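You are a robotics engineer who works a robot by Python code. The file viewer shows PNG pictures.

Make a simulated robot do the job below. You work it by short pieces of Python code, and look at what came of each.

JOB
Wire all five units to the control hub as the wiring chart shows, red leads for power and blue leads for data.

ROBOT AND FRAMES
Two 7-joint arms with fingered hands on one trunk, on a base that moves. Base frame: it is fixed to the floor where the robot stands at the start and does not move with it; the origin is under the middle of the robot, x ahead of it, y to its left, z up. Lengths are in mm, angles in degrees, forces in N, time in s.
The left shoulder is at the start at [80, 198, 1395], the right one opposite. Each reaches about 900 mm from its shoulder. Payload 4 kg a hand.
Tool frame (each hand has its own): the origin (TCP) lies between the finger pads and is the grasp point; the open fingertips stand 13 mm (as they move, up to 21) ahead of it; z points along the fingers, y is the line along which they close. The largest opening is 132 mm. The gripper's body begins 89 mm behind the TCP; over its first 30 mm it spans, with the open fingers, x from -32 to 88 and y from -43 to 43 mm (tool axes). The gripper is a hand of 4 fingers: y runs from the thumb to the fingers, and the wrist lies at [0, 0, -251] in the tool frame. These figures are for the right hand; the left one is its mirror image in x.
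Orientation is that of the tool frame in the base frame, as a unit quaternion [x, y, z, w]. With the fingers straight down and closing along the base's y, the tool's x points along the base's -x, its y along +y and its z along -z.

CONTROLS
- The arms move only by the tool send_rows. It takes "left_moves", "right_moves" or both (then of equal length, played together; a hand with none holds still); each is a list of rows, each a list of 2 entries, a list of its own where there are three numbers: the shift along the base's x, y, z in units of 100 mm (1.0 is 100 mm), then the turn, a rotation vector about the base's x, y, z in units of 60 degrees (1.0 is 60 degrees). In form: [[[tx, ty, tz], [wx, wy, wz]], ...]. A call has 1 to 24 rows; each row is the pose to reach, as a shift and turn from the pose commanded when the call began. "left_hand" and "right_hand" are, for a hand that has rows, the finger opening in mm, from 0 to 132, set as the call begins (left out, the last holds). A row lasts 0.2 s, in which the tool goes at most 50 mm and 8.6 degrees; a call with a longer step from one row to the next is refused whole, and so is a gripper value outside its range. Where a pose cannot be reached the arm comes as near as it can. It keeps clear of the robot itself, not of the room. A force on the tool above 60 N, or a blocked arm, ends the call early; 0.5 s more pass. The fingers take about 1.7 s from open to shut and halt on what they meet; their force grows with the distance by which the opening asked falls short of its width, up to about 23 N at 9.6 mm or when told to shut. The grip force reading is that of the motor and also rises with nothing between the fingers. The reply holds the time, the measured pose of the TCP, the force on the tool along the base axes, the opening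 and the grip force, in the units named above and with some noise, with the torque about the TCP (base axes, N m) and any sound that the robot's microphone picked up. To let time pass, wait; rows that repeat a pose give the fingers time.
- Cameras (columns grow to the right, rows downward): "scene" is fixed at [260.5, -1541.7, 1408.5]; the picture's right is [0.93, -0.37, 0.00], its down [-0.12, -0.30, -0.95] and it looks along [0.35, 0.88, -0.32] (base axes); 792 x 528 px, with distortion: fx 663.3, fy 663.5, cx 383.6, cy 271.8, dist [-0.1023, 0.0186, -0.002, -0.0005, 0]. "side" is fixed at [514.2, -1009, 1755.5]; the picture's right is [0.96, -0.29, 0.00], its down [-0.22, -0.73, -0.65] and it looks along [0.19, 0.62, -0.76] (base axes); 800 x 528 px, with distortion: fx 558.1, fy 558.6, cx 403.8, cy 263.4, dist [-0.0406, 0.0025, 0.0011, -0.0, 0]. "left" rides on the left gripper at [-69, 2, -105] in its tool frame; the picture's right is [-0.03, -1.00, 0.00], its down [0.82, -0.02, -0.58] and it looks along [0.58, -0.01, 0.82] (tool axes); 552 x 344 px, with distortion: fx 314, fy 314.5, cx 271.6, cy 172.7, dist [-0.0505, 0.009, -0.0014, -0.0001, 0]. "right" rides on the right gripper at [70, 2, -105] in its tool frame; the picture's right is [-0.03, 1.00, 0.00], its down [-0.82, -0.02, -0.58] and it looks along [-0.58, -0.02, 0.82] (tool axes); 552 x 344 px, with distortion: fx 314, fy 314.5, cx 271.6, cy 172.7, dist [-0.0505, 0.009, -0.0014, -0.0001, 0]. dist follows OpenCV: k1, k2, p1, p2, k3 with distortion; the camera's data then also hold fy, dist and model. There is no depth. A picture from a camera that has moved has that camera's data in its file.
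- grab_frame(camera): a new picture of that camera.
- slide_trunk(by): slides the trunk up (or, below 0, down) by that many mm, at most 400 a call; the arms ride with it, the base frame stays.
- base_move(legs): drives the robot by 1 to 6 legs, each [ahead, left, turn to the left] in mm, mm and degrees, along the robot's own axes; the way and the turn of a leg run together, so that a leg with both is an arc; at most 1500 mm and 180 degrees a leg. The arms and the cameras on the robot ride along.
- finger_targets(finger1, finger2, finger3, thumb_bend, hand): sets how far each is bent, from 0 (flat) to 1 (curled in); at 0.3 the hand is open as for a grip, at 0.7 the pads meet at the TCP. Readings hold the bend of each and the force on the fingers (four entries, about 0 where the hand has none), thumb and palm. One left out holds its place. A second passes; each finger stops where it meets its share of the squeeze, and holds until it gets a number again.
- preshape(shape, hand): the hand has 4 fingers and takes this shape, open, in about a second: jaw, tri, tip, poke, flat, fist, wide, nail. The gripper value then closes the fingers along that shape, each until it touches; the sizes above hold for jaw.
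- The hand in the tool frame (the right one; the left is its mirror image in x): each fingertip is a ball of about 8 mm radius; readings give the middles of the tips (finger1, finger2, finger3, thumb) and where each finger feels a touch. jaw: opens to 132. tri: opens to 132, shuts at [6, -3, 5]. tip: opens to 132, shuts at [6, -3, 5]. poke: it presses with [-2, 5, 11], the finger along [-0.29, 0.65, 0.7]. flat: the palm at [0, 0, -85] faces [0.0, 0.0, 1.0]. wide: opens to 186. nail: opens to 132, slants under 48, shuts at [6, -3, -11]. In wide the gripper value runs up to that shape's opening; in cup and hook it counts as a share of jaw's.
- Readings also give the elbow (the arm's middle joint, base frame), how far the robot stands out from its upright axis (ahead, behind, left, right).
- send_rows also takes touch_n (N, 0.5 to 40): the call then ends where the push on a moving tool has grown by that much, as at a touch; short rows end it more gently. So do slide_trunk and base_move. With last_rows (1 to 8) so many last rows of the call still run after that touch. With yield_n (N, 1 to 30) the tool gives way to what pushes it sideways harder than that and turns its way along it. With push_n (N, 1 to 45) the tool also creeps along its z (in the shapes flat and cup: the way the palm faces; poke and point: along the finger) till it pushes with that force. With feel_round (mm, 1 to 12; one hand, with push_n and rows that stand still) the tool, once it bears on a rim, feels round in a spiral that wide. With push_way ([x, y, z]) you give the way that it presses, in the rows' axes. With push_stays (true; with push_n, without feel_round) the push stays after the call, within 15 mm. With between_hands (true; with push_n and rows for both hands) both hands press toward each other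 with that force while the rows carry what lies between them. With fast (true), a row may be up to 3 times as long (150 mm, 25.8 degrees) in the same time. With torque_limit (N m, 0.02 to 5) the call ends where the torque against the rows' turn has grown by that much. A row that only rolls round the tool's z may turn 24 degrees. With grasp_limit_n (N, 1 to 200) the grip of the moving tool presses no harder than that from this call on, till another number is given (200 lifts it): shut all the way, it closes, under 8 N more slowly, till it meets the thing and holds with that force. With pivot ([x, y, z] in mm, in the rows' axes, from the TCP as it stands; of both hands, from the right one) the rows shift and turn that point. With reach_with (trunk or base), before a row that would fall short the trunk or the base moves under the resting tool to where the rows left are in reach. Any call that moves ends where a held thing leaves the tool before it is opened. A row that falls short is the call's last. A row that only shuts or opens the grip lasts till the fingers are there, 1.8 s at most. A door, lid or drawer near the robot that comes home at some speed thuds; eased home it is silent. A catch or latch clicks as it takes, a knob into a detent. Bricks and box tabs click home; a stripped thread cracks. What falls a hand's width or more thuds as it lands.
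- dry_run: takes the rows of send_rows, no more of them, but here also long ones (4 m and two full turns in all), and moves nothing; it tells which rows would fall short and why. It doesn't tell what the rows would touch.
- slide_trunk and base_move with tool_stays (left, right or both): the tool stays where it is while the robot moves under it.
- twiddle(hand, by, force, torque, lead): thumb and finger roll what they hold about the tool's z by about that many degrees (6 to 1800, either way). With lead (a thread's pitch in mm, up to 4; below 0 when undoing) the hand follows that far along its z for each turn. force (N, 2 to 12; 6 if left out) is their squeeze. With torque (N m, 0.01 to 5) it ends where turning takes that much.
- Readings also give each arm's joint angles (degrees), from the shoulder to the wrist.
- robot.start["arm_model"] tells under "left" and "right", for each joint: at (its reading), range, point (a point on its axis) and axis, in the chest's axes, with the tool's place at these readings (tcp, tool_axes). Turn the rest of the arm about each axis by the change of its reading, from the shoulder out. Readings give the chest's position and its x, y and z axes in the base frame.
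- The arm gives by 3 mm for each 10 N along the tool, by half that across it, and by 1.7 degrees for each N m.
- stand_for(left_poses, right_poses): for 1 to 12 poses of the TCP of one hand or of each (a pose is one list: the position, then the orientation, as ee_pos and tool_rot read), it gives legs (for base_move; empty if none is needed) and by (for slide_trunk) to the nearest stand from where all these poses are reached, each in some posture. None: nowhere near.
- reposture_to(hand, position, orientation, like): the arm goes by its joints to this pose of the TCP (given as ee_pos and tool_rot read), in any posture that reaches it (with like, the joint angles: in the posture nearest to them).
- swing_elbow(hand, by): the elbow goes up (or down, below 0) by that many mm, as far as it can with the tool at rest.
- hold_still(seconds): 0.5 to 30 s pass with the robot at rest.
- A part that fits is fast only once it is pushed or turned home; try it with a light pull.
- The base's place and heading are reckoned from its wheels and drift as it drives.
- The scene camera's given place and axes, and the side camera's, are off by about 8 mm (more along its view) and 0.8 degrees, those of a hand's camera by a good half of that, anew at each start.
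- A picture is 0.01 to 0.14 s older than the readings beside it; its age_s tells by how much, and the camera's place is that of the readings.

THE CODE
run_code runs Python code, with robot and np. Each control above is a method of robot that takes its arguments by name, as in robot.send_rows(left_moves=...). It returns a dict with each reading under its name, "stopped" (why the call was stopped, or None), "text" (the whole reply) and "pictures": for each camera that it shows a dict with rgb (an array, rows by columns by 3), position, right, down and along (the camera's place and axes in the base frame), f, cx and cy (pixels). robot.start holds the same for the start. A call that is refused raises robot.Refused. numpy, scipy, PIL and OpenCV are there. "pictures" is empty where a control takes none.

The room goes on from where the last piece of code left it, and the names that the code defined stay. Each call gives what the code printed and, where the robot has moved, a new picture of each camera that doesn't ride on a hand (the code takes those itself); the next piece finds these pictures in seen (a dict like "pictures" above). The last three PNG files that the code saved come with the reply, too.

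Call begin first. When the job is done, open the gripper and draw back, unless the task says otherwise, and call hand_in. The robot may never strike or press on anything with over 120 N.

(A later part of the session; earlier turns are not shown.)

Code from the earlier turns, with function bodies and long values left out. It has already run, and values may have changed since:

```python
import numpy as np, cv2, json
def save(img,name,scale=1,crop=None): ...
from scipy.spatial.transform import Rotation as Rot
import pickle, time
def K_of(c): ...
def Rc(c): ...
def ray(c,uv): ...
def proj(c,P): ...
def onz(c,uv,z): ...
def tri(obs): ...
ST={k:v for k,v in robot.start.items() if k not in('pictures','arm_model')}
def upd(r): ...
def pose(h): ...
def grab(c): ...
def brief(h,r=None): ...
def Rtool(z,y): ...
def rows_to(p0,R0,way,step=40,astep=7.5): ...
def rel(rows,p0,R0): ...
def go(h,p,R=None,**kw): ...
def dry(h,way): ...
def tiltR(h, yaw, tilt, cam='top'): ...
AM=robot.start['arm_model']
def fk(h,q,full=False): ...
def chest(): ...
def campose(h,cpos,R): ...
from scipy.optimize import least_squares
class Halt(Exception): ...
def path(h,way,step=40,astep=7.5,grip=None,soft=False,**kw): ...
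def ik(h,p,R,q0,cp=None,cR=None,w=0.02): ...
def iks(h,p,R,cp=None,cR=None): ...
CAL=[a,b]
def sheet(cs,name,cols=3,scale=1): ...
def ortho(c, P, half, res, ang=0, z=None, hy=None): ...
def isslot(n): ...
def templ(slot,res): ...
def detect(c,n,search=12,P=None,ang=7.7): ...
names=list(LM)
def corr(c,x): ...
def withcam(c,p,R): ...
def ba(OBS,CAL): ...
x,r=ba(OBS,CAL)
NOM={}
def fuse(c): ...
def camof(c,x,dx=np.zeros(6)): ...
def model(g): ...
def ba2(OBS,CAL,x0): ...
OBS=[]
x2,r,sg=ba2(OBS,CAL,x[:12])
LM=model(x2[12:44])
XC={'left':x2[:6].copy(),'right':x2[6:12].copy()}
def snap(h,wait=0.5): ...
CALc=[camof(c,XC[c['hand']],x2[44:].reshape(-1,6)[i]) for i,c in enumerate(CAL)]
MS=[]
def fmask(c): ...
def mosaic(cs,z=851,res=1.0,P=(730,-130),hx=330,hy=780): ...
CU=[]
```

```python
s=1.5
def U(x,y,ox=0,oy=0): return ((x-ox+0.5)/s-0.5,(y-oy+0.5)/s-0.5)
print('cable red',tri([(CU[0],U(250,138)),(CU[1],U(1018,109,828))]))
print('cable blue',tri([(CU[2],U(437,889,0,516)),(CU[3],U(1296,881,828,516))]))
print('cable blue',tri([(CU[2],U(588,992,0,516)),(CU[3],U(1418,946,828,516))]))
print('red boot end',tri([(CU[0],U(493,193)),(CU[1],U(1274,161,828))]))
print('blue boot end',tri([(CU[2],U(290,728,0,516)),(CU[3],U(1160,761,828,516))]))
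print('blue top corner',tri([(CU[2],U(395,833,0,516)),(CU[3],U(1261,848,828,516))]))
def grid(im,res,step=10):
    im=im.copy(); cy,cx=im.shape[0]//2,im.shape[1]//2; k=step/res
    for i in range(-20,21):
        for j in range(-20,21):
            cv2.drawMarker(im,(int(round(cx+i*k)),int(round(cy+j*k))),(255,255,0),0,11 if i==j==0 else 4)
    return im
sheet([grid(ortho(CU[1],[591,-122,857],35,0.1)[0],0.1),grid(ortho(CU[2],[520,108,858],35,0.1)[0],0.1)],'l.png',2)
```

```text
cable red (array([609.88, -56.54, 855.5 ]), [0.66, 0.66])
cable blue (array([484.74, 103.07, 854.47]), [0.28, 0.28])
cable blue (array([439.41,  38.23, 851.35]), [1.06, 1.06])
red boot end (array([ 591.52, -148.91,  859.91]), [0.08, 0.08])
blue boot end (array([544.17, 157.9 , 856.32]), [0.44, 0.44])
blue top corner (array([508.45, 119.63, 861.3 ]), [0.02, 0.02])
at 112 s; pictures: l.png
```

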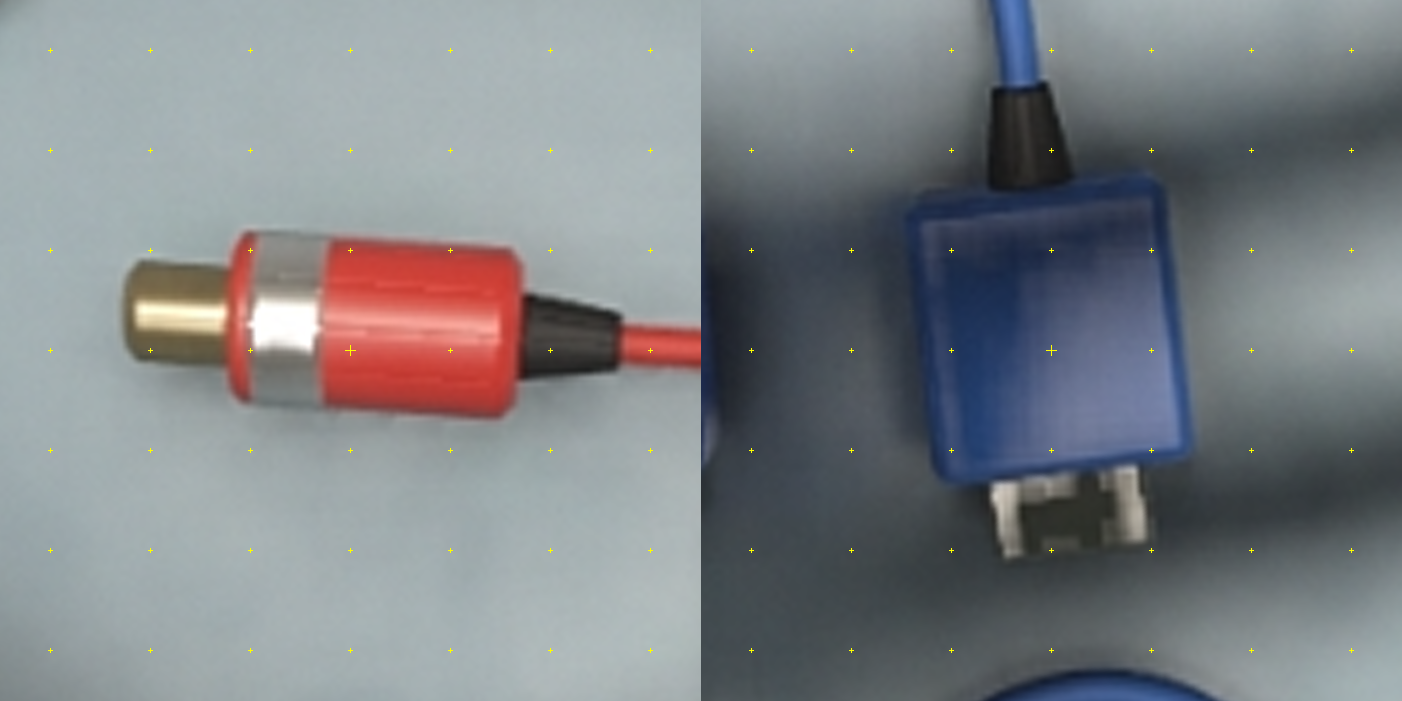

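```python
def rotm(a,t):
    a=np.asarray(a,float);a=a/np.linalg.norm(a);Kx=np.array([[0,-a[2],a[1]],[a[2],0,-a[0]],[-a[1],a[0],0]]);t=np.asarray(t,float)[...,None,None]
    return np.eye(3)+np.sin(t)*Kx+(1-np.cos(t))*Kx@Kx
def wrap(a): return (a+180)%360-180
GEO={}
for h in('left','right'):
    m=AM[h];pt=np.array(m['point']);ax=np.array(m['axis']);ax/=np.linalg.norm(ax,axis=1)[:,None]
    az=np.arctan2(*(pt[5]-pt[1])[[1,0]]);e=np.array([np.cos(az),np.sin(az),0])
    pl=lambda v:(np.hypot(v@e,v[2]),np.arctan2(v[2],v@e))
    GEO[h]=dict(pt=pt,ax=ax,az=az,L=[pl(pt[2]-pt[1]),pl(pt[3]-pt[2]),pl(pt[5]-pt[3])],T=np.array(m['tool_axes']).T,at=np.array(m['at']),lim=np.array(m['range']))
    print(h,GEO[h]['L'],np.cross(e,[0,0,1])@ax[1])
def ikall(h,p,Rm,cp,hd=0,n=39):
    # all postures (N,7), with elbow heights
    G=GEO[h];Z=rotm([0,0,1],-np.radians(hd));p=Z@(np.array(p)-cp);Rm=Z@Rm
    W=p-251.3*Rm[:,2]-G['pt'][1];az=np.arctan2(W[1],W[0]);r=np.hypot(W[0],W[1]);at=G['at']
    d1=(az-G['az'])*np.sign(G['ax'][0][2]);(l1,a1),(l2,a2),(l3,a3)=G['L']
    d2=np.radians(np.linspace(-66,124,n)-at[1]);b1=a1+d2
    vx=r-l1*np.cos(b1);vz=W[2]-l1*np.sin(b1);D=np.hypot(vx,vz);cs=(D*D-l2*l2-l3*l3)/(2*l2*l3);ok=np.abs(cs)<1
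    if not ok.any(): return np.zeros((0,7)),np.zeros(0)
    d2,b1,vx,vz,cs=d2[ok],b1[ok],vx[ok],vz[ok],cs[ok];g=np.arccos(cs)
    b2=np.arctan2(vz,vx)-np.arctan2(l3*np.sin(g),l2+l3*np.cos(g));b3=b2+g
    d3=b2-a2-d2;d4=b3-a3-d2-d3;ez=cp[2]+G['pt'][1][2]+l1*np.sin(b1)+l2*np.sin(b2)
    R14=rotm(G['ax'][0],d1)@rotm(G['ax'][1],d2+d3+d4);M=R14.transpose(0,2,1)@Rm@G['T'].T
    a5,a6,a7=G['ax'][4:];v=M@a7;c56=a5@a6;al=(c56*(a6@a7)-v@a5)/(c56**2-1);be=(c56*(v@a5)-a6@a7)/(c56**2-1);cr=np.cross(a5,a6)
    g2=(1-al**2-be**2-2*al*be*c56)/(cr@cr);out=[];E=[]
    def ang(a,u,w):
        u=u-(u@a)[...,None]*a;w=w-(w@a)[...,None]*a;return np.arctan2(np.cross(u,w)@a,(u*w).sum(-1))
    for s in(1,-1):
        zz=al[:,None]*a5+be[:,None]*a6+s*np.sqrt(np.maximum(g2,0))[:,None]*cr
        d6=ang(a6,np.broadcast_to(a7,zz.shape),zz);d5=ang(a5,zz,v)
        M7=(rotm(a5,d5)@rotm(a6,d6)).transpose(0,2,1)@M;x=np.array([1.,0,0]);d7=ang(a7,np.broadcast_to(x,zz.shape),M7@x)
        q=wrap(at+np.degrees(np.c_[np.full(len(d2),d1),d2,d3,d4,d5,d6,d7]));k=(g2>0)&(q>G['lim'][:,0]).all(1)&(q<G['lim'][:,1]).all(1)
        out.append(q[k]);E.append(ez[k])
    return np.vstack(out),np.concatenate(E)
def margin(h,q): 
    l=GEO[h]['lim'];m=np.minimum(q-l[:,0],l[:,1]-q);m[:,1]=np.minimum(m[:,1],q[:,1]+38);return m.min(1)
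def best(h,p,R,cp,hd=0,br=1):
    q,ez=ikall(h,p,R.as_matrix(),np.array(cp,float),hd);k=(ez>960)&((q[:,5]*br>0) if br else True);q=q[k]
    if not len(q): return -1,None
    m=margin(h,q);i=m.argmax();return m[i],q[i]
cp,_=chest();t=time.time();print(best('left',*pose('left'),cp),ST['left_joint angles'],time.time()-t)
# which pick yaws work, and from where (relative chest position)
for h in('left','right'):
  for yaw in(0,45,90,135,180,-135,-90,-45):
    for br in(1,-1):
        res=[]
        for cz in(1330,1380,1425):
            for dx in range(250,800,50):
                for dy in range(-500,501,100):
                    m,q=best(h,[dx,dy,860],tiltR(h,yaw,50,'low'),[0,0,cz],0,br)
                    if m>0: res.append((m,dx,dy,cz,q))
        res.sort(key=lambda a:-a[0]); print(h,yaw,br,sum(a[0]>10 for a in res),res[0] if res else None)
```

```text
left [(np.float64(167.92387831273928), np.float64(-1.0674890136643629)), (np.float64(171.82159332679862), np.float64(-0.6985512206633212)), (np.float64(307.1743631564568), np.float64(0.3391759026948087))] 0.9999999790858358
right [(np.float64(167.9624607129689), np.float64(-2.299557410879121)), (np.float64(171.73959915423438), np.float64(-0.9110532709608246)), (np.float64(307.24291512501554), np.float64(0.3491238119644972))] 0.99999997147238
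(np.float64(17.0), array([   6.7 ,  -21.  ,   31.83,  104.27,  124.58,  142.81, -152.29])) [7.0, -28.6, 44.4, 96.4, 129.4, 136.6, -148.0] 0.012233495712280273
left 0 1 147 (np.float64(41.46413387385107), 550, -100, 1330, array([-46.85,   4.  ,  15.46,  78.09, 120.42,  75.85, 122.06]))
left 0 -1 231 (np.float64(48.14667447572862), 750, 200, 1330, array([  0.15,  14.  ,  25.22,  50.15,  12.09, -45.92, -78.27]))
left 45 1 155 (np.float64(42.06990803071267), 650, 300, 1330, array([ -4.57,   9.  ,  16.07,  70.39, 118.35,  75.96, 125.8 ]))
left 45 -1 179 (np.float64(47.98575909241458), 550, 0, 1330, array([ -44.86,   14.  ,   21.99,   54.78,  -14.35, -110.15,   34.85]))
left 90 1 80 (np.float64(37.0), 450, 400, 1330, array([  1.35,  -1.  ,  12.29,  88.46,  90.36, 117.17, 132.25]))
left 90 -1 94 (np.float64(46.87591129448049), 550, 400, 1330, array([   1.06,   14.  ,   20.88,   56.35,  -14.72, -109.55,   33.61]))
left 135 1 24 (np.float64(30.298906357309136), 250, 500, 1380, array([ 28.14,  -1.  ,   4.5 ,  88.38,  83.  , 131.21, 141.7 ]))
left 135 -1 35 (np.float64(41.26349427184226), 350, 500, 1425, array([  22.  ,   14.  ,   15.26,   45.95,   -4.38, -120.17,   67.17]))
left 180 1 1 (np.float64(12.269340782200516), 250, -100, 1425, array([ -39.29,   34.  ,  -12.47,   51.72,  151.73,  147.78, -108.91]))
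left 180 -1 2 (np.float64(22.968010081042962), 250, 500, 1425, array([  39.53,   24.  ,   13.29,   32.45,   23.51, -141.03,  105.46]))
left -135 1 10 (np.float64(15.374783979224048), 450, 200, 1380, array([  15.11,   39.  ,    8.84,   21.1 ,  143.76,  148.63, -120.3 ]))
left -135 -1 39 (np.float64(37.63007351750733), 250, -200, 1330, array([ -40.39,    4.  ,   13.85,   80.16,   92.92, -122.42, -134.37]))
left -90 1 51 (np.float64(23.85502555612402), 450, -300, 1425, array([ -39.42,   29.  ,    7.28,   32.57, -140.14,   54.59,   -6.12]))
left -90 -1 134 (np.float64(45.71967224461213), 300, -400, 1330, array([ -61.28,    9.  ,   28.45,   53.24,   44.59,  -56.61, -114.84]))
left -45 1 90 (np.float64(31.571843393704285), 350, -400, 1380, array([-73.57,  19.  ,  20.3 ,  39.68, 132.43,  44.75, 127.29]))
left -45 -1 234 (np.float64(47.0), 500, -300, 1330, array([-51.69,   9.  ,  27.82,  54.14,   4.96, -48.34, -67.22]))
right 0 1 148 (np.float64(40.77303092741445), 550, 100, 1330, array([-46.63,   4.  ,  14.77,  78.92, 120.64,  75.75, 121.87]))
right 0 -1 232 (np.float64(48.693288269072696), 700, -400, 1330, array([  25.33,   14.  ,   22.69,   53.71,   41.21,  -54.42, -111.62]))
right 45 1 92 (np.float64(31.170765512427465), 350, 400, 1380, array([-73.5 ,  19.  ,  18.44,  42.31, 132.83,  45.35, 126.4 ]))
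right 45 -1 234 (np.float64(47.0), 500, 300, 1330, array([-51.52,   9.  ,  26.77,  55.57,   5.36, -48.67, -67.46]))
right 90 1 52 (np.float64(23.325054660577848), 450, 300, 1425, array([ -39.21,   29.  ,    5.73,   34.77, -140.67,   55.22,   -5.83]))
right 90 -1 133 (np.float64(45.85218093024646), 300, 400, 1330, array([ -61.15,    9.  ,   27.26,   54.88,   44.72,  -57.06, -114.62]))
right 135 1 8 (np.float64(13.455953061249204), 400, -100, 1425, array([   4.95,   29.  ,   -8.48,   54.55,  150.33,  150.54, -109.47]))
right 135 -1 38 (np.float64(37.70718760944274), 250, 200, 1330, array([ -40.14,    4.  ,   13.25,   80.87,   93.21, -122.76, -134.29]))
right 180 1 3 (np.float64(14.60634966236455), 350, 0, 1425, array([ -22.9 ,   49.  ,  -11.39,   22.39,  146.98,  136.22, -120.63]))
right 180 -1 3 (np.float64(25.24244099958696), 250, -500, 1425, array([  39.74,   24.  ,   15.8 ,   28.65,   21.97, -138.76,  104.24]))
right -135 1 25 (np.float64(30.123827079646162), 250, -500, 1380, array([ 28.48,  -1.  ,   4.9 ,  87.86,  83.38, 130.7 , 141.88]))
right -135 -1 36 (np.float64(41.9869097056999), 350, -500, 1425, array([  22.28,   14.  ,   15.99,   44.87,   -4.74, -119.51,   66.82]))
right -90 1 82 (np.float64(37.0), 450, -500, 1330, array([ 16.6 ,  -1.  ,  18.16,  81.06, 101.62,  99.74, 132.15]))
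right -90 -1 95 (np.float64(46.914340523295834), 550, -400, 1330, array([   1.34,   14.  ,   20.91,   56.23,  -14.81, -109.18,   33.3 ]))
right -45 1 155 (np.float64(42.0), 650, -300, 1330, array([ -4.26,   4.  ,  27.56,  61.8 , 118.66,  73.74, 127.86]))
right -45 -1 179 (np.float64(47.056801258917204), 550, 0, 1330, array([ -44.67,   14.  ,   21.06,   56.03,  -14.27, -110.17,   34.54]))
at 112 s; pictures: none, as the robot has not moved
```

```python
go('left',[570,20,920],tiltR('left',0,0,'top'))
upd(robot.preshape(shape='jaw',hand='left'))
go('left',[565,10,880],grip=30); upd(robot.hold_still(seconds=1.5))
def tipsW(h):
    p,R=pose(h); return p+R.apply(np.array(ST[h+'_fingertips']))
print(tipsW('left'))
r=go('left',[565,10,855],step=2,touch_n=2,soft=True); print(r['text'][:900]); print(r['stopped']); print(tipsW('left'))
upd(robot.hold_still(seconds=0.6)); print(ST['left_mean force'],tipsW('left'),ST['left_finger forces'])
c=snap('left'); 
go('left',[565,10,930])
im=c['rgb'].copy(); im=cv2.resize(im,None,fx=2,fy=2,interpolation=cv2.INTER_CUBIC)
for t in c['tips']:
    P=c['pt']+c['Rt'].apply(t); uv=proj(c,P)[0]; d=(P-c['position'])@c['along']
    cv2.circle(im,tuple(np.round(uv*2+0.5).astype(int).tolist()),int(2*314*8/d),(0,255,0),1)
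save(im,'l.png')
```

```text
[[583.7   30.43 874.77]
 [548.8   30.57 875.23]
 [548.74 -11.53 874.83]
 [583.53 -13.57 875.47]]
time: 118.5
left_ee_pos: [564.9, 11.1, 864.6]
left_tool_rot: [0.002, 1.0, 0.0, 0.001]
left_wrist_force: [-1.4, 0.4, 1.6]
left_wrist_torque: [0.0, 0.01, -0.03]
left_opening: 30.0
left_gripper_force: 0.0
left_shape: jaw
left_bend: [0.61, 0.61, 0.61, 0.61]
left_finger forces: [0.0, 1.2, 0.3, 0.0, 0.0, 0.0]
left_fingertips: [[-18.4, 23.0, 4.9], [18.1, 23.0, 5.0], [17.9, -22.8, 5.2], [-17.5, -23.2, 4.6]]
left_touch: [-, [20.6, 21.8, 13.4], [20.5, -22.0, 14.1], -]
left_joint angles: [-15.3, -21.2, 35.7, 91.3, 130.4, 133.8, -124.5]
left_elbow: [269.0, 91.2, 1067.5]
right_ee_pos: [698.6, -516.8, 1061.2]
right_tool_rot: [0.976, -0.04, 0.216, 0.01]
right_wrist_force: [0.2, 0.7, 0.7]
right_wrist_torque: [0.02, -0.01, -0.02]
right_opening: 185.2
right_gripper_force: 0.0
right_shape: wide
right_bend: [0.03, 0.03, 0.03, 0.0]
right_finger forces: [0.0, 0.0, 0.0, 0.0, 0.0, 0.0]
right_fingertips: [[18.1,
stopped in row 10 (left hand): the force on the tool changed by as much as was asked; the commanded pose now lies on the row's line, as far along as the tool got
[[583.4   34.03 859.74]
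 [546.9   34.17 859.56]
 [546.92 -11.63 859.36]
 [582.32 -12.17 860.03]]
[-0.56, -0.01, 1.29] [[583.3   34.03 859.74]
 [546.8   34.17 859.56]
 [546.82 -11.63 859.36]
 [582.22 -12.17 860.03]] [0.1, 1.2, 0.4, 0.0, 0.1, 0.0]
at 121 s; pictures: scene, side, l.png
```

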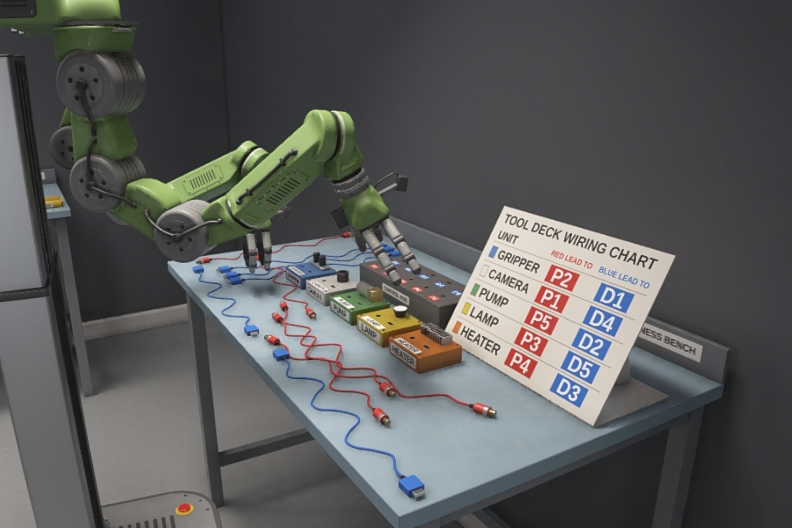

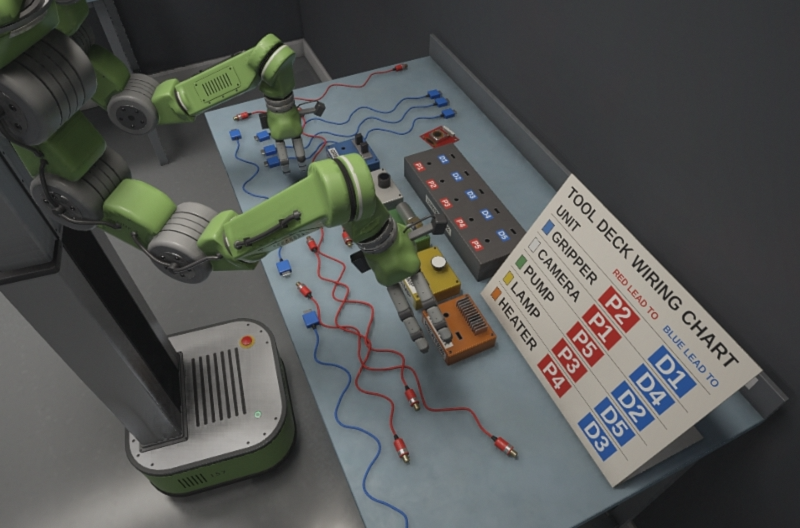

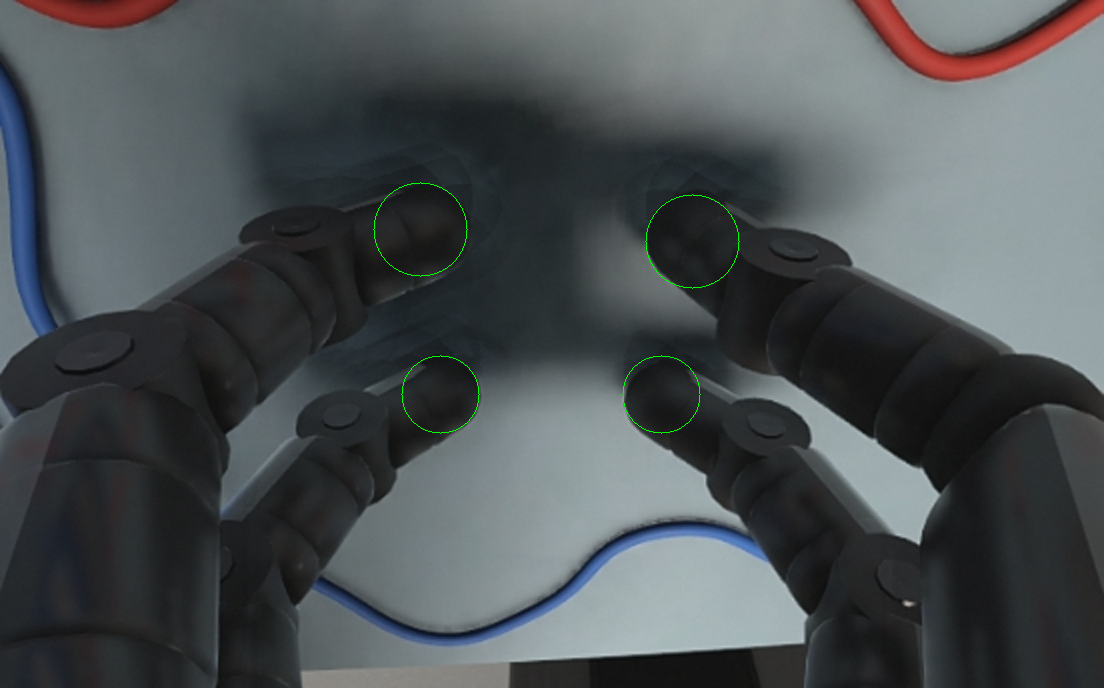

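```python
from scipy.spatial import ConvexHull
from scipy.ndimage import map_coordinates, gaussian_filter
ZT=851.3
def cyl(prof,n=40):
    t=np.linspace(0,2*np.pi,n,endpoint=False); return np.vstack([np.c_[r*np.cos(t),r*np.sin(t),np.full(n,z)] for z,r in prof])
def rbox(hx,hy,z0,z1,r):
    d=np.array([[x,y,z] for x in(0,.5,1) for y in(0,.5,1) for z in(0,.5,1) if max(x,y,z)==1.]);d/=np.linalg.norm(d,axis=1)[:,None]
    return np.vstack([np.array([sx*(hx-r),sy*(hy-r),(z1-r) if sz>0 else (z0+r)])+d*r*[sx,sy,sz] for sx in(1,-1) for sy in(1,-1) for sz in(1,-1)])
DIM={'red':np.array([8.4,29.,5.,10.,10.,4.2,3.,1.4]),'blue':np.array([6.,12.5,26.,2.7,7.7,9.,10.,1.4])}
def parts(kind,d=None):
    d=DIM[kind] if d is None else d
    if kind=='red':
        R,L,r,l,b,b0,b1,ch=d
        return [cyl([(-L,R-ch),(-L+.3*ch,R-.3*ch),(-L+ch,R),(-ch,R),(-.3*ch,R-.3*ch),(0,R-ch)]),cyl([(0,r),(l-2,r),(l-.6,r-.6),(l,r-1.8)]),cyl([(-L,b0),(-L-b,b1)])]
    hx,hy,L,px,py,l,b,ch=d
    return [rbox(hx,hy,-L,0,ch),rbox(px,py,0,l,0.3),cyl([(-L,4.2),(-L-b,3.)])]
def pj(c,P):
    q=(P-c['position'])@np.array([c['right'],c['down'],c['along']]).T; x=q[:,0]/q[:,2];y=q[:,1]/q[:,2];r2=x*x+y*y;k1,k2,p1,p2,_=c['dist'];d=1+k1*r2+k2*r2*r2
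    return np.c_[c['f']*(x*d+2*p1*x*y+p2*(r2+2*x*x))+c['cx'],c['fy']*(y*d+p1*(r2+2*y*y)+2*p2*x*y)+c['cy']]
def occl(o,P,eq,tol=0.15):
    # segment o->P passes through convex part?
    a=eq[:,:3]@o+eq[:,3]+tol; b=(P-o)@eq[:,:3].T
    with np.errstate(all='ignore'): t=-a/b
    t0=np.where(b<0,t,-np.inf).max(1);t1=np.where(b>0,t,np.inf).min(1); return (t0<t1)&(t0<1)
def contour(c,kind,p,R,d=None,ds=1.5,fing=True):
    ps=parts(kind,d);eqs=[ConvexHull(v).equations for v in ps];o=R.inv().apply(c['position']-p);out=[]
    for k,v in enumerate(ps):
        uv=pj(c,p+R.apply(v));hv=ConvexHull(uv).vertices;a=hv;b=np.roll(hv,-1);ln=np.linalg.norm(uv[b]-uv[a],axis=1);cum=np.r_[0,np.cumsum(ln)]
        s=np.arange(0,cum[-1],ds);i=np.searchsorted(cum,s,'right')-1;w=(s-cum[i])/ln[i];P=v[a[i]]*(1-w[:,None])+v[b[i]]*w[:,None]
        t=(uv[b[i]]-uv[a[i]])/ln[i][:,None];n=np.c_[t[:,1],-t[:,0]];ok=np.ones(len(s),bool)
        for j,e in enumerate(eqs):
            if j!=k: ok&=~occl(o,P,e,-0.3)
        if fing and 'tips' in c:
            Wd=p+R.apply(P)-c['position'];D=np.linalg.norm(Wd,axis=1);Wd/=D[:,None]
            for ft,sg in zip(c['tips'],(1,1,-1,-1)):
                for u in(0,5,10,15,20):
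                    C=c['pt']+c['Rt'].apply(ft+u*np.array([0,.7*sg,-.7]))-c['position'];al=Wd@C
                    ok&=~((np.linalg.norm(C-al[:,None]*Wd,axis=1)<9.2)&(al<D+6))
        out.append(np.c_[np.full(len(s),k),a[i],b[i],w,n][ok])
    return np.vstack(out)
def cpts(kind,C,d=None):
    ps=parts(kind,d);P=np.zeros((len(C),3))
    for k,v in enumerate(ps):
        m=C[:,0]==k;P[m]=v[C[m,1].astype(int)]*(1-C[m,3:4])+v[C[m,2].astype(int)]*C[m,3:4]
    return P
def feat(c):
    if 'feat' not in c:
        f=c['rgb'].astype(np.float32);s=f.sum(2,keepdims=True)+45;c['feat']=gaussian_filter(np.dstack([(f+15)/s*500,np.log(s)*45]),(.6,.6,0))
    return c['feat']
def edges(c,uv,n,rg):
    F=feat(c);s=np.arange(-rg-.5,rg+.51,.25);X=uv[:,None,:]+s[None,:,None]*n[:,None,:]
    V=np.stack([map_coordinates(F[...,k],[X[...,1],X[...,0]],order=1,mode='nearest') for k in range(4)],-1)
    g=np.linalg.norm(V[:,4:]-V[:,:-4],axis=2);ss=s[2:-2];i=(g*np.exp(-.5*(ss/(rg*.9))**2)).argmax(1);gm=g[np.arange(len(g)),i]
    w=np.maximum(g-.75*gm[:,None],0)*(np.abs(ss[None]-ss[i][:,None])<1.3);off=(w*ss).sum(1)/(w.sum(1)+1e-9)
    wt=np.clip((gm-5)/20,0,1)*(np.abs(off)<rg-.2)*(uv[:,0]>3)*(uv[:,0]<548)*(uv[:,1]>3)*(uv[:,1]<340)
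    return off,wt
def fitplug(cs,kind,p,R,sig,rgs=(6,4,3,2,2,1.5),fitd=False):
    # sig: prior sigma for shift (plug axes, mm) and turn (plug axes, deg) about the body middle
    p0,R0=np.array(p,float),R;x=np.zeros(6+(8 if fitd else 0));sig=np.r_[sig,[1.]*(len(x)-6)];mid=np.array([0,0,-15.])
    def un(x):
        Rn=R0*Rot.from_rotvec(np.radians(x[3:6]));return p0+R0.apply(x[:3]+mid)-Rn.apply(mid),Rn,(DIM[kind]+x[6:] if fitd else None)
    for rg in rgs:
        p,R,d=un(x);dat=[]
        for c in cs:
            C=contour(c,kind,p,R,d);P=cpts(kind,C,d);uv=pj(c,p+R.apply(P));off,wt=edges(c,uv,C[:,4:],rg);dat.append((c,C,P,uv+off[:,None]*C[:,4:],wt))
        def f(x):
            p,R,d=un(x);return np.r_[np.concatenate([wt*((pj(c,p+R.apply(cpts(kind,C,d) if fitd else P))-T)*C[:,4:]).sum(1) for c,C,P,T,wt in dat])/(.25*rg),x/sig]
        s=least_squares(f,x,loss='soft_l1',f_scale=1.0,max_nfev=15);x=s.x
    p,R,d=un(x);r=s.fun[:-len(x)]*.25*rg;wt=np.concatenate([a[4] for a in dat])
    return dict(p=p,R=R,d=d,kind=kind,rms=float(np.sqrt((r**2).sum()/(wt**2).sum())),good=float(((np.abs(r)<.7*wt+1e-9)&(wt>.3)).mean()),sd=np.sqrt(np.diag(np.linalg.inv(s.jac.T@s.jac)))[:6])
def overlay(c,F=None,half=70,z=4,ctr=None,extra=()):
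    ctr=pj(c,(F['p']+F['R'].apply([0,0,-12]))[None])[0] if ctr is None else np.array(ctr);x0,y0=np.round(ctr-half)
    im=cv2.warpAffine(c['rgb'],np.array([[z,0,-x0*z],[0,z,-y0*z]],float),(int(2*half*z),)*2,flags=cv2.INTER_CUBIC)
    im=(255*(im/255.)**.7).astype(np.uint8)
    def dots(P,col):
        for u in (pj(c,P)-[x0,y0])*z: cv2.circle(im,(int(round(u[0])),int(round(u[1]))),1,col,-1)
    if F is not None:
        C=contour(c,F['kind'],F['p'],F['R'],F.get('d'),ds=2.5);dots(F['p']+F['R'].apply(cpts(F['kind'],C,F.get('d'))),(0,255,0))
    for P,col in extra: dots(P,col)
    return im
def lying(kind,x,y,yaw):
    a=np.radians(yaw);ax=np.array([np.cos(a),np.sin(a),0]);R=Rtool(ax,[-ax[1],ax[0],0]);return np.array([x,y,ZT+DIM[kind][0]])+ax*14,R
def pyaw(F): a=F['R'].as_matrix()[:,2];return np.degrees(np.arctan2(a[1],a[0]))
ims=[]
for kind,xy,yaw,cs in[('red',(593.5,-124),87,CU[:2]),('red',(636,-194),-88,CU[:2]),('blue',(521,108),-175,CU[2:]),('blue',(520,156),-175,CU[2:])]:
    F=fitplug(cs,kind,*lying(kind,*xy,yaw),[1,5,5,10,3,.5],fitd=True);print(kind,F['p'],pyaw(F),F['d'],F['rms'],F['good']);ims+=[overlay(c,F,50) for c in cs]
sheet(ims,'l.png',4)
```

```text
red [ 593.65 -110.86  860.32] 86.3372663377996 [ 7.9  28.36  4.8  10.21  9.    4.12  2.89  2.35] 0.3631013616017357 0.8066465256797583
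red [ 638.03 -206.53  859.78] -87.96894792078729 [ 7.82 26.58  4.7  10.59  9.73  7.01  2.45  0.68] 0.3181158522332998 0.7699680511182109
blue [508.49 106.82 859.61] -173.16757643347702 [ 3.22 12.99 26.23  0.05  7.33  7.94 11.13  2.3 ] 0.35941874403308444 0.723463687150838
blue [507.03 155.42 855.93] -174.8110286576131 [ 6.13 12.69 27.26  2.88  6.89  8.38 10.06  1.43] 0.31889148393029654 0.8668555240793201
at 121 s; pictures: l.png
```

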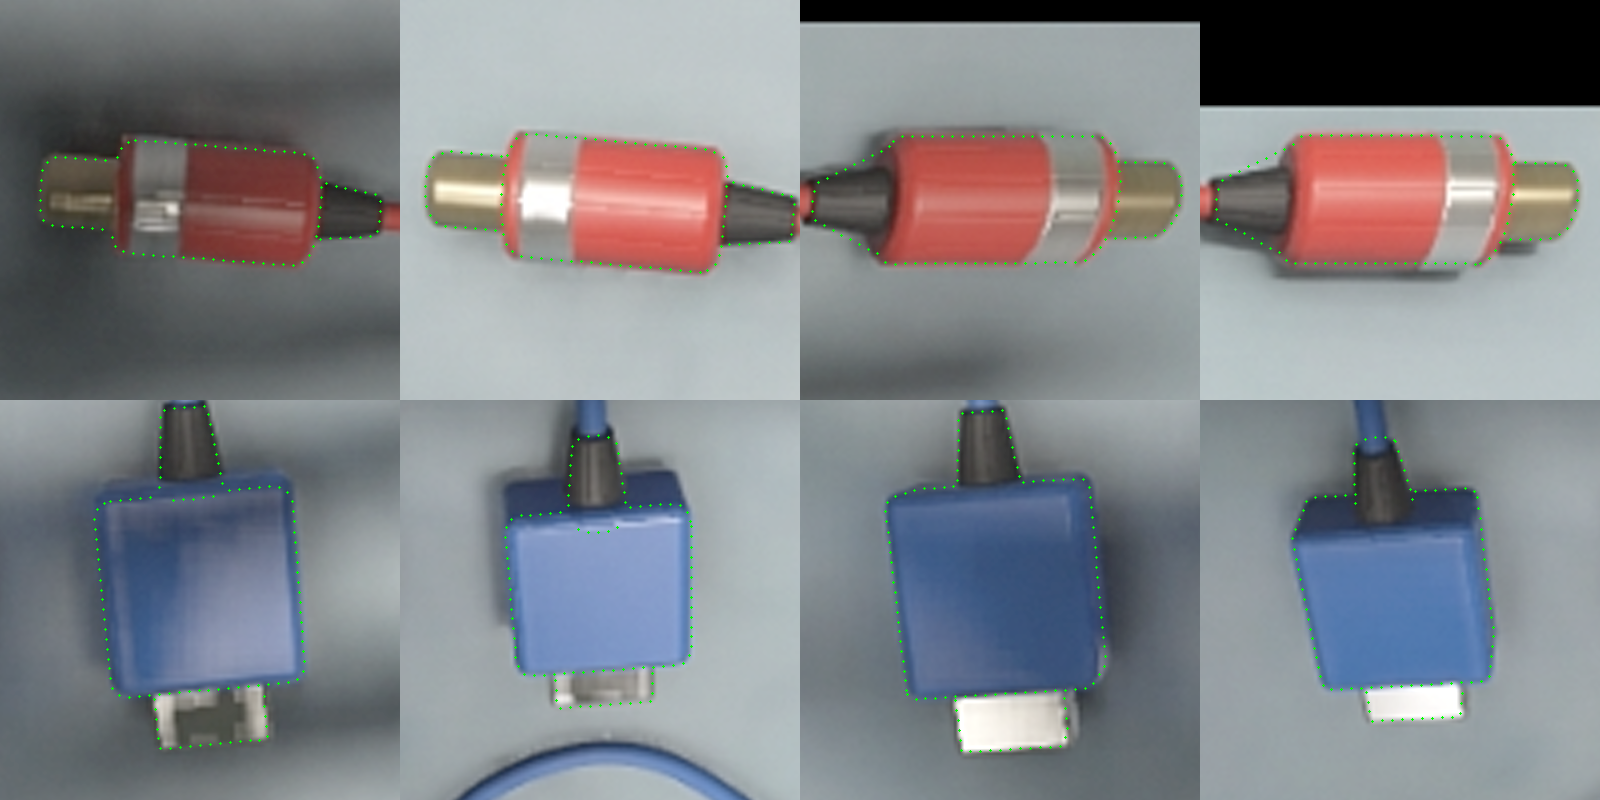

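```python
def feat(c):
    if 'feat2' not in c:
        f=c['rgb'].astype(np.float32);s=f.sum(2)+30
        c['feat2']=gaussian_filter(np.dstack([(f[...,0]-f[...,1])/s*300,(f[...,2]-f[...,0])/s*400,np.sqrt(s)*7]),(.5,.5,0))
    return c['feat2']
def edges(c,uv,n,rg,kind,part):
    F=feat(c);s=np.arange(-rg-.5,rg+.51,.25);X=uv[:,None,:]+s[None,:,None]*n[:,None,:]
    V=np.stack([map_coordinates(F[...,k],[X[...,1],X[...,0]],order=1,mode='nearest') for k in range(3)],-1)
    D=V[:,4:]-V[:,:-4];k=0 if kind=='red' else 1
    gb=np.maximum(-D[...,k],0); gb=gb+np.minimum(np.abs(D[...,2]),gb*.7+4)
    gp=np.abs(D[...,2])+.5*np.abs(D[...,0])+.5*np.abs(D[...,1]); gk=np.maximum(D[...,2],0)+.7*np.maximum(D[...,k],0)
    g=np.where(part[:,None]==0,gb,np.where(part[:,None]==1,gp,gk))
    ss=s[2:-2];i=(g*np.exp(-.5*(ss/(rg*.9))**2)).argmax(1);gm=g[np.arange(len(g)),i]
    w=np.maximum(g-.6*gm[:,None],0)*(np.abs(ss[None]-ss[i][:,None])<1.5);off=(w*ss).sum(1)/(w.sum(1)+1e-9)
    wt=np.clip((gm-6)/20,0,1)*(np.abs(off)<rg-.2)*(uv[:,0]>3)*(uv[:,0]<548)*(uv[:,1]>3)*(uv[:,1]<340)
    return off,wt
def fitplug(cs,kind,p,R,sig,rgs=(7,5,4,3,2,2),fitd=False):
    p0,R0=np.array(p,float),R;x=np.zeros(6+(8 if fitd else 0));sig=np.r_[sig,[.4]*(len(x)-6)];mid=np.array([0,0,-15.])
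    def un(x):
        Rn=R0*Rot.from_rotvec(np.radians(x[3:6]));return p0+R0.apply(x[:3]+mid)-Rn.apply(mid),Rn,(DIM[kind]+x[6:] if fitd else None)
    for it,rg in enumerate(rgs):
        p,R,d=un(x);dat=[];sg=sig.copy()
        if it<3: sg[6:]=.02
        for c in cs:
            C=contour(c,kind,p,R,d);P=cpts(kind,C,d);uv=pj(c,p+R.apply(P));off,wt=edges(c,uv,C[:,4:],rg,kind,C[:,0]);dat.append((c,C,P,uv+off[:,None]*C[:,4:],wt))
        def f(x):
            p,R,d=un(x);return np.r_[np.concatenate([wt*((pj(c,p+R.apply(cpts(kind,C,d) if fitd else P))-T)*C[:,4:]).sum(1) for c,C,P,T,wt in dat])/(.25*rg),x/sg]
        s=least_squares(f,x,loss=lambda z:robl(z,len(x)),max_nfev=15);x=s.x
    p,R,d=un(x);r=s.fun[:-len(x)]*.25*rg;wt=np.concatenate([a[4] for a in dat])
    return dict(p=p,R=R,d=d,kind=kind,rms=round(float(np.sqrt((r**2).sum()/(wt**2).sum())),2),good=round(float(((np.abs(r)<.7*wt+1e-9)&(wt>.3)).mean()),2),sd=np.sqrt(np.diag(np.linalg.inv(s.jac.T@s.jac)))[:6])
def robl(z,n):
    t=1+z;rho=np.array([2*(np.sqrt(t)-1),t**-.5,-.5*t**-1.5]);rho[0,-n:]=z[-n:];rho[1,-n:]=1;rho[2,-n:]=0;return rho
DIM={'red':np.array([8.1,28.,4.9,10.,10.,4.1,2.9,1.5]),'blue':np.array([6.,12.6,27.,2.6,7.5,8.,10.,1.4])}
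ims=[]
for kind,xy,yaw,cs in[('red',(593.5,-124),87,CU[:2]),('red',(637,-193),-88,CU[:2]),('red',(559,-190),95,CU[:2]),('blue',(521,108),-175,CU[2:]),('blue',(520,156),-175,CU[2:]),('blue',(509,219),-168,CU[2:]),('blue',(491,-236),-86,CU[:2])]:
    F=fitplug(cs,kind,*lying(kind,*xy,yaw),[.3,5,5,10,1,.5],fitd=True);print(kind,F['p'],pyaw(F),F['d'],F['rms'],F['good']);ims+=[overlay(c,F,50) for c in cs]
sheet(ims[:2]+ims[6:8]+ims[10:],'l.png',4)
```

```text
red [ 593.71 -110.87  859.75] 86.281674145716 [ 8.06 28.2   4.89 10.38  9.53  4.22  2.85  2.06] 0.3 0.84
red [ 638.06 -206.84  859.67] -87.99507364716659 [ 7.91 27.65  4.82 10.35  9.27  4.39  3.05  1.29] 0.36 0.8
red [ 560.14 -176.44  859.71] 98.54679919708967 [ 7.96 28.06  4.89  9.75  9.54  4.19  2.86  1.49] 0.49 0.66
blue [508.53 106.83 856.34] -173.3275091206031 [ 6.6  12.92 27.37  2.74  7.36  8.2  10.14  2.02] 0.34 0.89
blue [507.19 155.33 856.21] -175.05136869366353 [ 6.13 12.79 27.34  2.83  6.88  8.43 10.12  1.54] 0.38 0.88
blue [498.36 216.84 856.16] -169.078934567115 [ 6.49 12.62 27.42  2.93  7.2   8.35  9.86  1.59] 0.4 0.8
blue [ 496.57 -246.35  857.61] -83.92524670332482 [ 6.51 12.62 27.13  2.8   7.73  8.52  8.5   1.76] 0.22 0.92
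at 121 s; pictures: l.png
```

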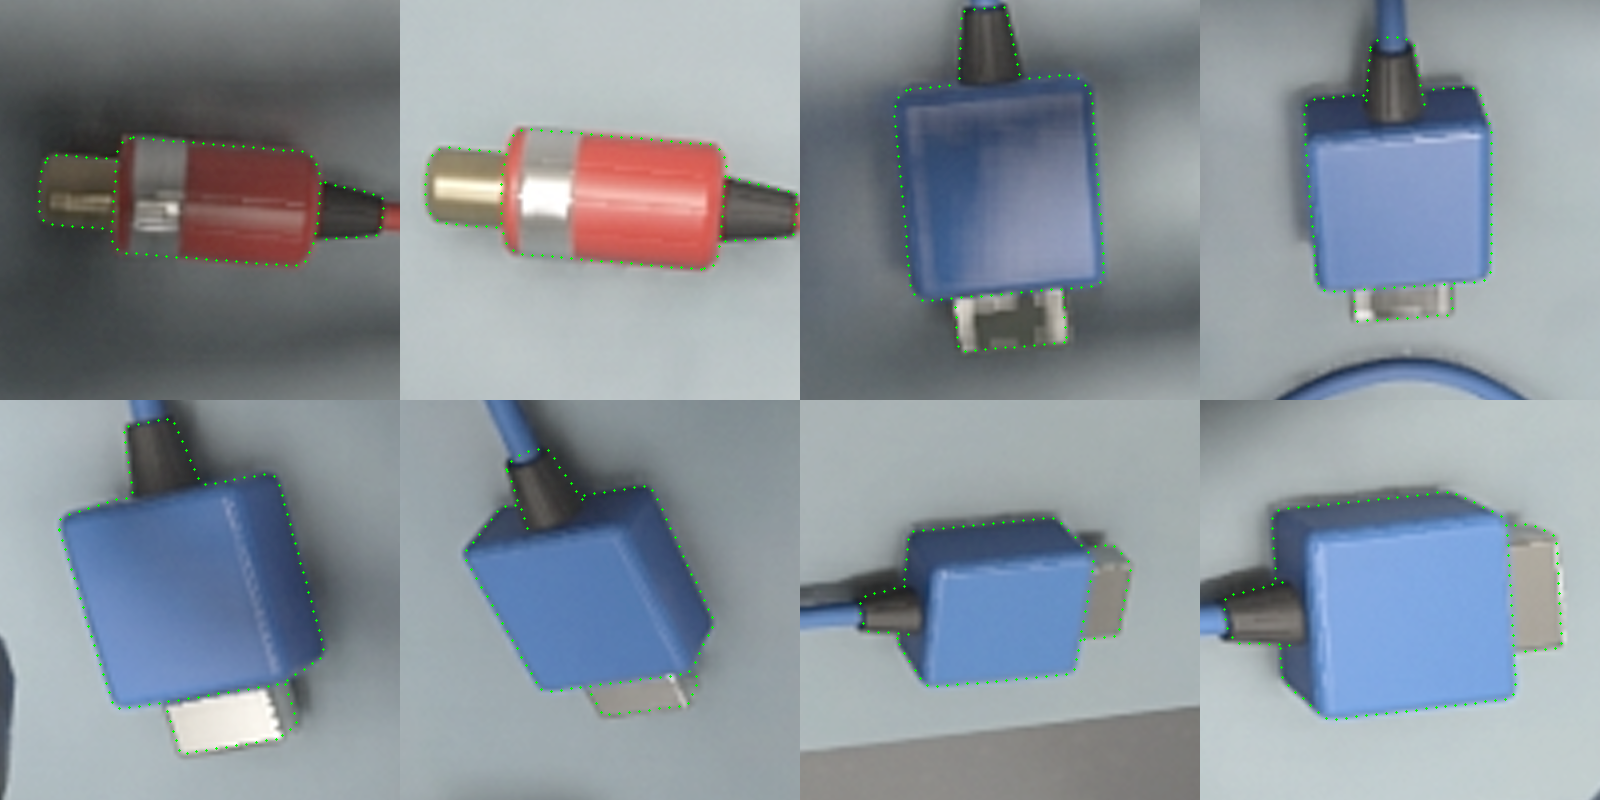

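```python
DIM={'red':np.array([8.0,28.,4.9,10.1,9.6,4.2,2.9,1.5]),'blue':np.array([6.4,12.65,27.2,2.85,7.6,8.4,9.8,1.6])}
HA=7.87; TP=50.
PIN={'left':np.array([-18.,0,5]),'right':np.array([18.,0,5])}
def tcp_for(h,P,R): return np.array(P,float)-R.apply(PIN[h])
def pinchW(h): p,R=pose(h); return p+R.apply(PIN[h])
def turnpath(h,P0,yaw0,t0,P1,yaw1,t1,dirn,tm=0):
    # 'low' convention; tilt t0 -> tm while starting the yaw, then to t1
    dy=(yaw1-yaw0)%360
    if dirn<0: dy-=360
    n=int(max(abs(dy)/10+6,10)); out=[]
    for s in np.linspace(0,1,n+1):
        t=np.interp(s,[0,.35,.65,1],[t0,tm,tm,t1]) if abs(dy)>60 else t0+(t1-t0)*s
        R=tiltR(h,yaw0+dy*s,t,'low'); out.append((tcp_for(h,np.array(P0)+(np.array(P1)-P0)*s,R),R))
    return out
def feas(h,poses,cp,hd,br,q0=None):
    prev=None
    for p,R in poses:
        q,ez=ikall(h,p,R.as_matrix(),np.array(cp,float),hd);k=(ez>960)&(q[:,5]*br>0);q=q[k]
        if not len(q): return -1
        m=margin(h,q)
        if prev is not None:
            ok=np.abs(q[:,None]-prev[0][None]).max(2)<45; m=np.minimum(m,np.where(ok,prev[1][None],-1).max(1))
        if m.max()<0: return -1
        prev=(q,m)
    return prev[1].max()
def stand_ok(x,y):
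    edge=455-0.138*y
    return x<=edge-190 and (x+290<edge-40 or -540<y<40) and x>-250 and -900<y<750
def plan(h,Pp,yaw,Ps,iyaw=HA,brs=(1,-1),top=4,hds=(0,),near=None,tp=TP):
    Pp=np.array(Pp,float);Ps=np.array(Ps,float);Rp=tiltR(h,yaw,tp,'low');Ri=tiltR(h,iyaw,90-tp,'top');res=[]
    a=tcp_for(h,Pp,Rp);b=tcp_for(h,Ps+[0,0,30],Ri);near=ST['robot x, y, heading'][:2] if near is None else near
    for br in brs:
        cand=[]
        for hd in hds:
          for cz in(1330,1380,1420):
            for x in range(-150,301,50):
                for y in range(-850,751,70):
                    if not stand_ok(x,y): continue
                    m1,_=best(h,a,Rp,[x,y,cz],hd,br)
                    if m1<8: continue
                    m2,_=best(h,b,Ri,[x,y,cz],hd,br)
                    if m2>=8: cand.append((min(m1,m2),x,y,cz,hd))
        cand.sort(key=lambda c:-c[0]); rr=[]
        for m,x,y,cz,hd in cand[:40:2]:
            for dirn in(1,-1):
                ps=[(a,Rp),(a+[0,0,50],Rp)]+turnpath(h,Pp+[0,0,100],yaw,tp,Ps+[0,0,90],iyaw+180,tp-90,dirn)+[(b,Ri)]
                f=feas(h,ps,[x,y,cz],hd,br)
                if f>0: rr.append((round(float(f),1),round(float(m)),x,y,cz,hd,br,dirn))
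        rr.sort(key=lambda c:-c[0]); print(h,'br',br,'cands',len(cand),rr[:top]); res+=rr
    return res
t=time.time()
for h in('left','right'):
    plan(h,[494,-225,860],-84,LM['Ld']); print(time.time()-t)
```

```text
left br 1 cands 9 []
left br -1 cands 61 [(21.8, 22, 50, -430, 1420, 0, -1, 1), (18.9, 19, 50, -360, 1420, 0, -1, 1), (18.2, 28, 0, -430, 1330, 0, -1, 1), (17.1, 17, 0, -360, 1420, 0, -1, 1)]
2.497653007507324
right br 1 cands 0 []
right br -1 cands 61 [(29.0, 29, 0, -10, 1420, 0, -1, -1), (27.7, 29, 50, 130, 1380, 0, -1, -1), (27.0, 35, 0, -10, 1380, 0, -1, -1), (22.0, 37, 50, -10, 1420, 0, -1, -1)]
5.060941457748413
at 121 s; pictures: none, as the robot has not moved
```

```python
for nm,P,yaw,s in[('B4 left',[438,240,860],92,'D5'),('B5 left',[520,-385,860],93,'Hd'),('B5 right',[583,-855,860],-85,'D3'),('B3 near',[528,108,860],-173,'Gd'),('B3 far',[1000,174,860],5,'D1'),('R3',[593,-130,860],86,'Up'),('R2 right',[637,-186,860],-88,'Cp')]:
    print('==',nm)
    for h in('left','right'): plan(h,P,yaw,LM[s],top=2)
```

```text
== B4 left
left br 1 cands 48 [(18.8, 19, 200, -430, 1380, 0, 1, -1), (17.6, 24, 200, -360, 1380, 0, 1, -1)]
left br -1 cands 58 [(32.0, 32, 200, -640, 1380, 0, -1, 1), (31.5, 35, 150, -570, 1380, 0, -1, 1)]
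right br 1 cands 0 []
right br -1 cands 40 [(31.3, 37, 200, -80, 1420, 0, -1, -1), (30.3, 36, 200, -220, 1380, 0, -1, -1)]
== B5 left
left br 1 cands 60 [(17.8, 18, 0, -640, 1330, 0, 1, -1), (17.0, 18, 100, -640, 1420, 0, 1, -1)]
left br -1 cands 92 [(35.4, 42, 50, -850, 1420, 0, -1, 1), (30.6, 37, 0, -710, 1420, 0, -1, 1)]
right br 1 cands 40 []
right br -1 cands 157 [(32.9, 36, 100, -570, 1380, 0, -1, -1), (29.7, 30, 200, -570, 1420, 0, -1, -1)]
== B5 right
left br 1 cands 3 []
left br -1 cands 41 [(32.2, 44, 250, -500, 1420, 0, -1, 1), (32.0, 37, 150, -500, 1380, 0, -1, 1)]
right br 1 cands 36 [(17.5, 17, 200, -290, 1380, 0, 1, 1), (17.0, 22, 250, -360, 1380, 0, 1, 1)]
right br -1 cands 54 [(31.4, 36, 200, -220, 1420, 0, -1, -1), (31.3, 37, 250, -80, 1420, 0, -1, -1)]
== B3 near
left br 1 cands 1 []
left br -1 cands 3 []
right br 1 cands 1 []
right br -1 cands 0 []
== B3 far
left br 1 cands 4 []
left br -1 cands 25 [(21.2, 37, 300, -290, 1330, 0, -1, 1)]
right br 1 cands 0 []
right br -1 cands 0 []
== R3
left br 1 cands 58 [(20.5, 26, 50, -290, 1330, 0, 1, -1), (19.1, 21, 150, -290, 1420, 0, 1, -1)]
left br -1 cands 154 [(37.7, 42, 100, -640, 1420, 0, -1, 1), (37.2, 42, 200, -780, 1420, 0, -1, 1)]
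right br 1 cands 59 []
right br -1 cands 125 [(27.9, 28, 50, -220, 1380, 0, -1, -1), (27.6, 28, 50, -150, 1380, 0, -1, -1)]
== R2 right
left br 1 cands 29 []
left br -1 cands 102 [(26.5, 27, 100, -220, 1380, 0, -1, 1), (23.8, 26, 150, -150, 1380, 0, -1, 1)]
right br 1 cands 27 [(16.3, 16, 150, -10, 1380, 0, 1, 1), (15.3, 19, 200, -10, 1380, 0, 1, 1)]
right br -1 cands 58 [(31.7, 35, 50, 200, 1380, 0, -1, -1), (30.0, 30, 50, 200, 1420, 0, -1, -1)]
at 121 s; pictures: none, as the robot has not moved
```

```python
def trunk_to(z):
    d=z-ST['chest position'][2]; d=min(d,ST['trunk travel left (down, up)'][1]-2)
    if abs(d)>3: upd(robot.slide_trunk(by=float(d)))
def base_to(x,y,hd=0,**kw):
    bx,by,bh=ST['robot x, y, heading'];a=np.radians(bh);d=np.array([x-bx,y-by]);l=[float(d@[np.cos(a),np.sin(a)]),float(d@[-np.sin(a),np.cos(a)]),0]
    legs=[l] if np.hypot(l[0],l[1])>3 else []
    if abs(hd-bh)>1.5: legs.append([0,0,float(hd-bh)])
    if legs:
        r=upd(robot.base_move(legs=legs,**kw))
        if r['stopped']: raise Halt('base '+str(r['stopped']))
    print('base',ST['robot x, y, heading'],'chest',ST['chest position'])
go('left',[640,40,1060],tiltR('left',0,20,'top'))
trunk_to(1420); base_to(0,-250)
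brief('left');brief('right')
cp,cR=chest()
q=np.array([75,-15,45,85,120,140,-120.]);P,T=fk('right',q);print(cp+cR@P,T[:,2])
r=upd(robot.reposture_to(hand='right',position=(cp+cR@P).tolist(),orientation=Rot.from_matrix(cR@T).as_quat().tolist(),like=q.tolist()));brief('right');print(ST['stands out'])
cp,cR=chest();R=tiltR('left',0,45,'top');p=[620,-50,1080];m,q=best('left',p,R,cp,0,-1);print(m,q)
try:
    r=upd(robot.reposture_to(hand='left',position=p,orientation=R.as_quat().tolist(),like=q.tolist()));brief('left')
except robot.Refused as e: print(e)
```

```text
base [-1.1, -254.3, 0.0] chest [-2.3, -258.6, 1420.1]
left t 125.4 pos [ 463.8 -114.5 1107.9] z [ 0.34  0.   -0.94] y [0. 1. 0.] F [-0.5, 0.5, -0.1] open 29.3 ff [0.0, 0.1, 0.0, 0.0, 0.1, 0.1] J [-10.3, -28.8, 68.3, 92.3, 117.1, 146.6, -140.7] stop None
right t 125.4 pos [ 518.1 -673.  1105.8] z [ 0.42 -0.03 -0.91] y [-0.08 -1.   -0.  ] F [0.3, 0.0, -0.5] open 185.2 ff [0.0, 0.1, 0.1, 0.0, 0.0, 0.1] J [31.6, -2.3, 49.2, 83.5, 139.6, 137.2, -163.2] stop None
[ 150.99 -837.8   977.83] [-0.07 -0.13 -0.99]
right t 127.2 pos [ 150.4 -837.1  977.2] z [-0.07 -0.13 -0.99] y [-0.98  0.2   0.04] F [0.3, 0.3, 0.2] open 185.2 ff [0.1, 0.0, 0.0, 0.0, 0.1, 0.0] J [75.6, -14.0, 43.2, 86.4, 119.7, 140.8, -121.2] stop None
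[514.0, 275.0, 275.0, 660.0]
39.3581327264468 [  1.23   4.    14.73 107.64  30.68 -97.83 118.81]
left t 132.3 pos [ 620.2  -49.4 1080.5] z [ 0.7   0.   -0.71] y [-0.01  1.   -0.  ] F [-0.8, -1.1, -0.1] open 29.3 ff [0.0, 0.0, 0.0, 0.1, 0.0, 0.0] J [1.4, -4.5, 31.9, 99.0, 30.7, -97.8, 119.1] stop None
at 132 s; pictures: scene, side
```

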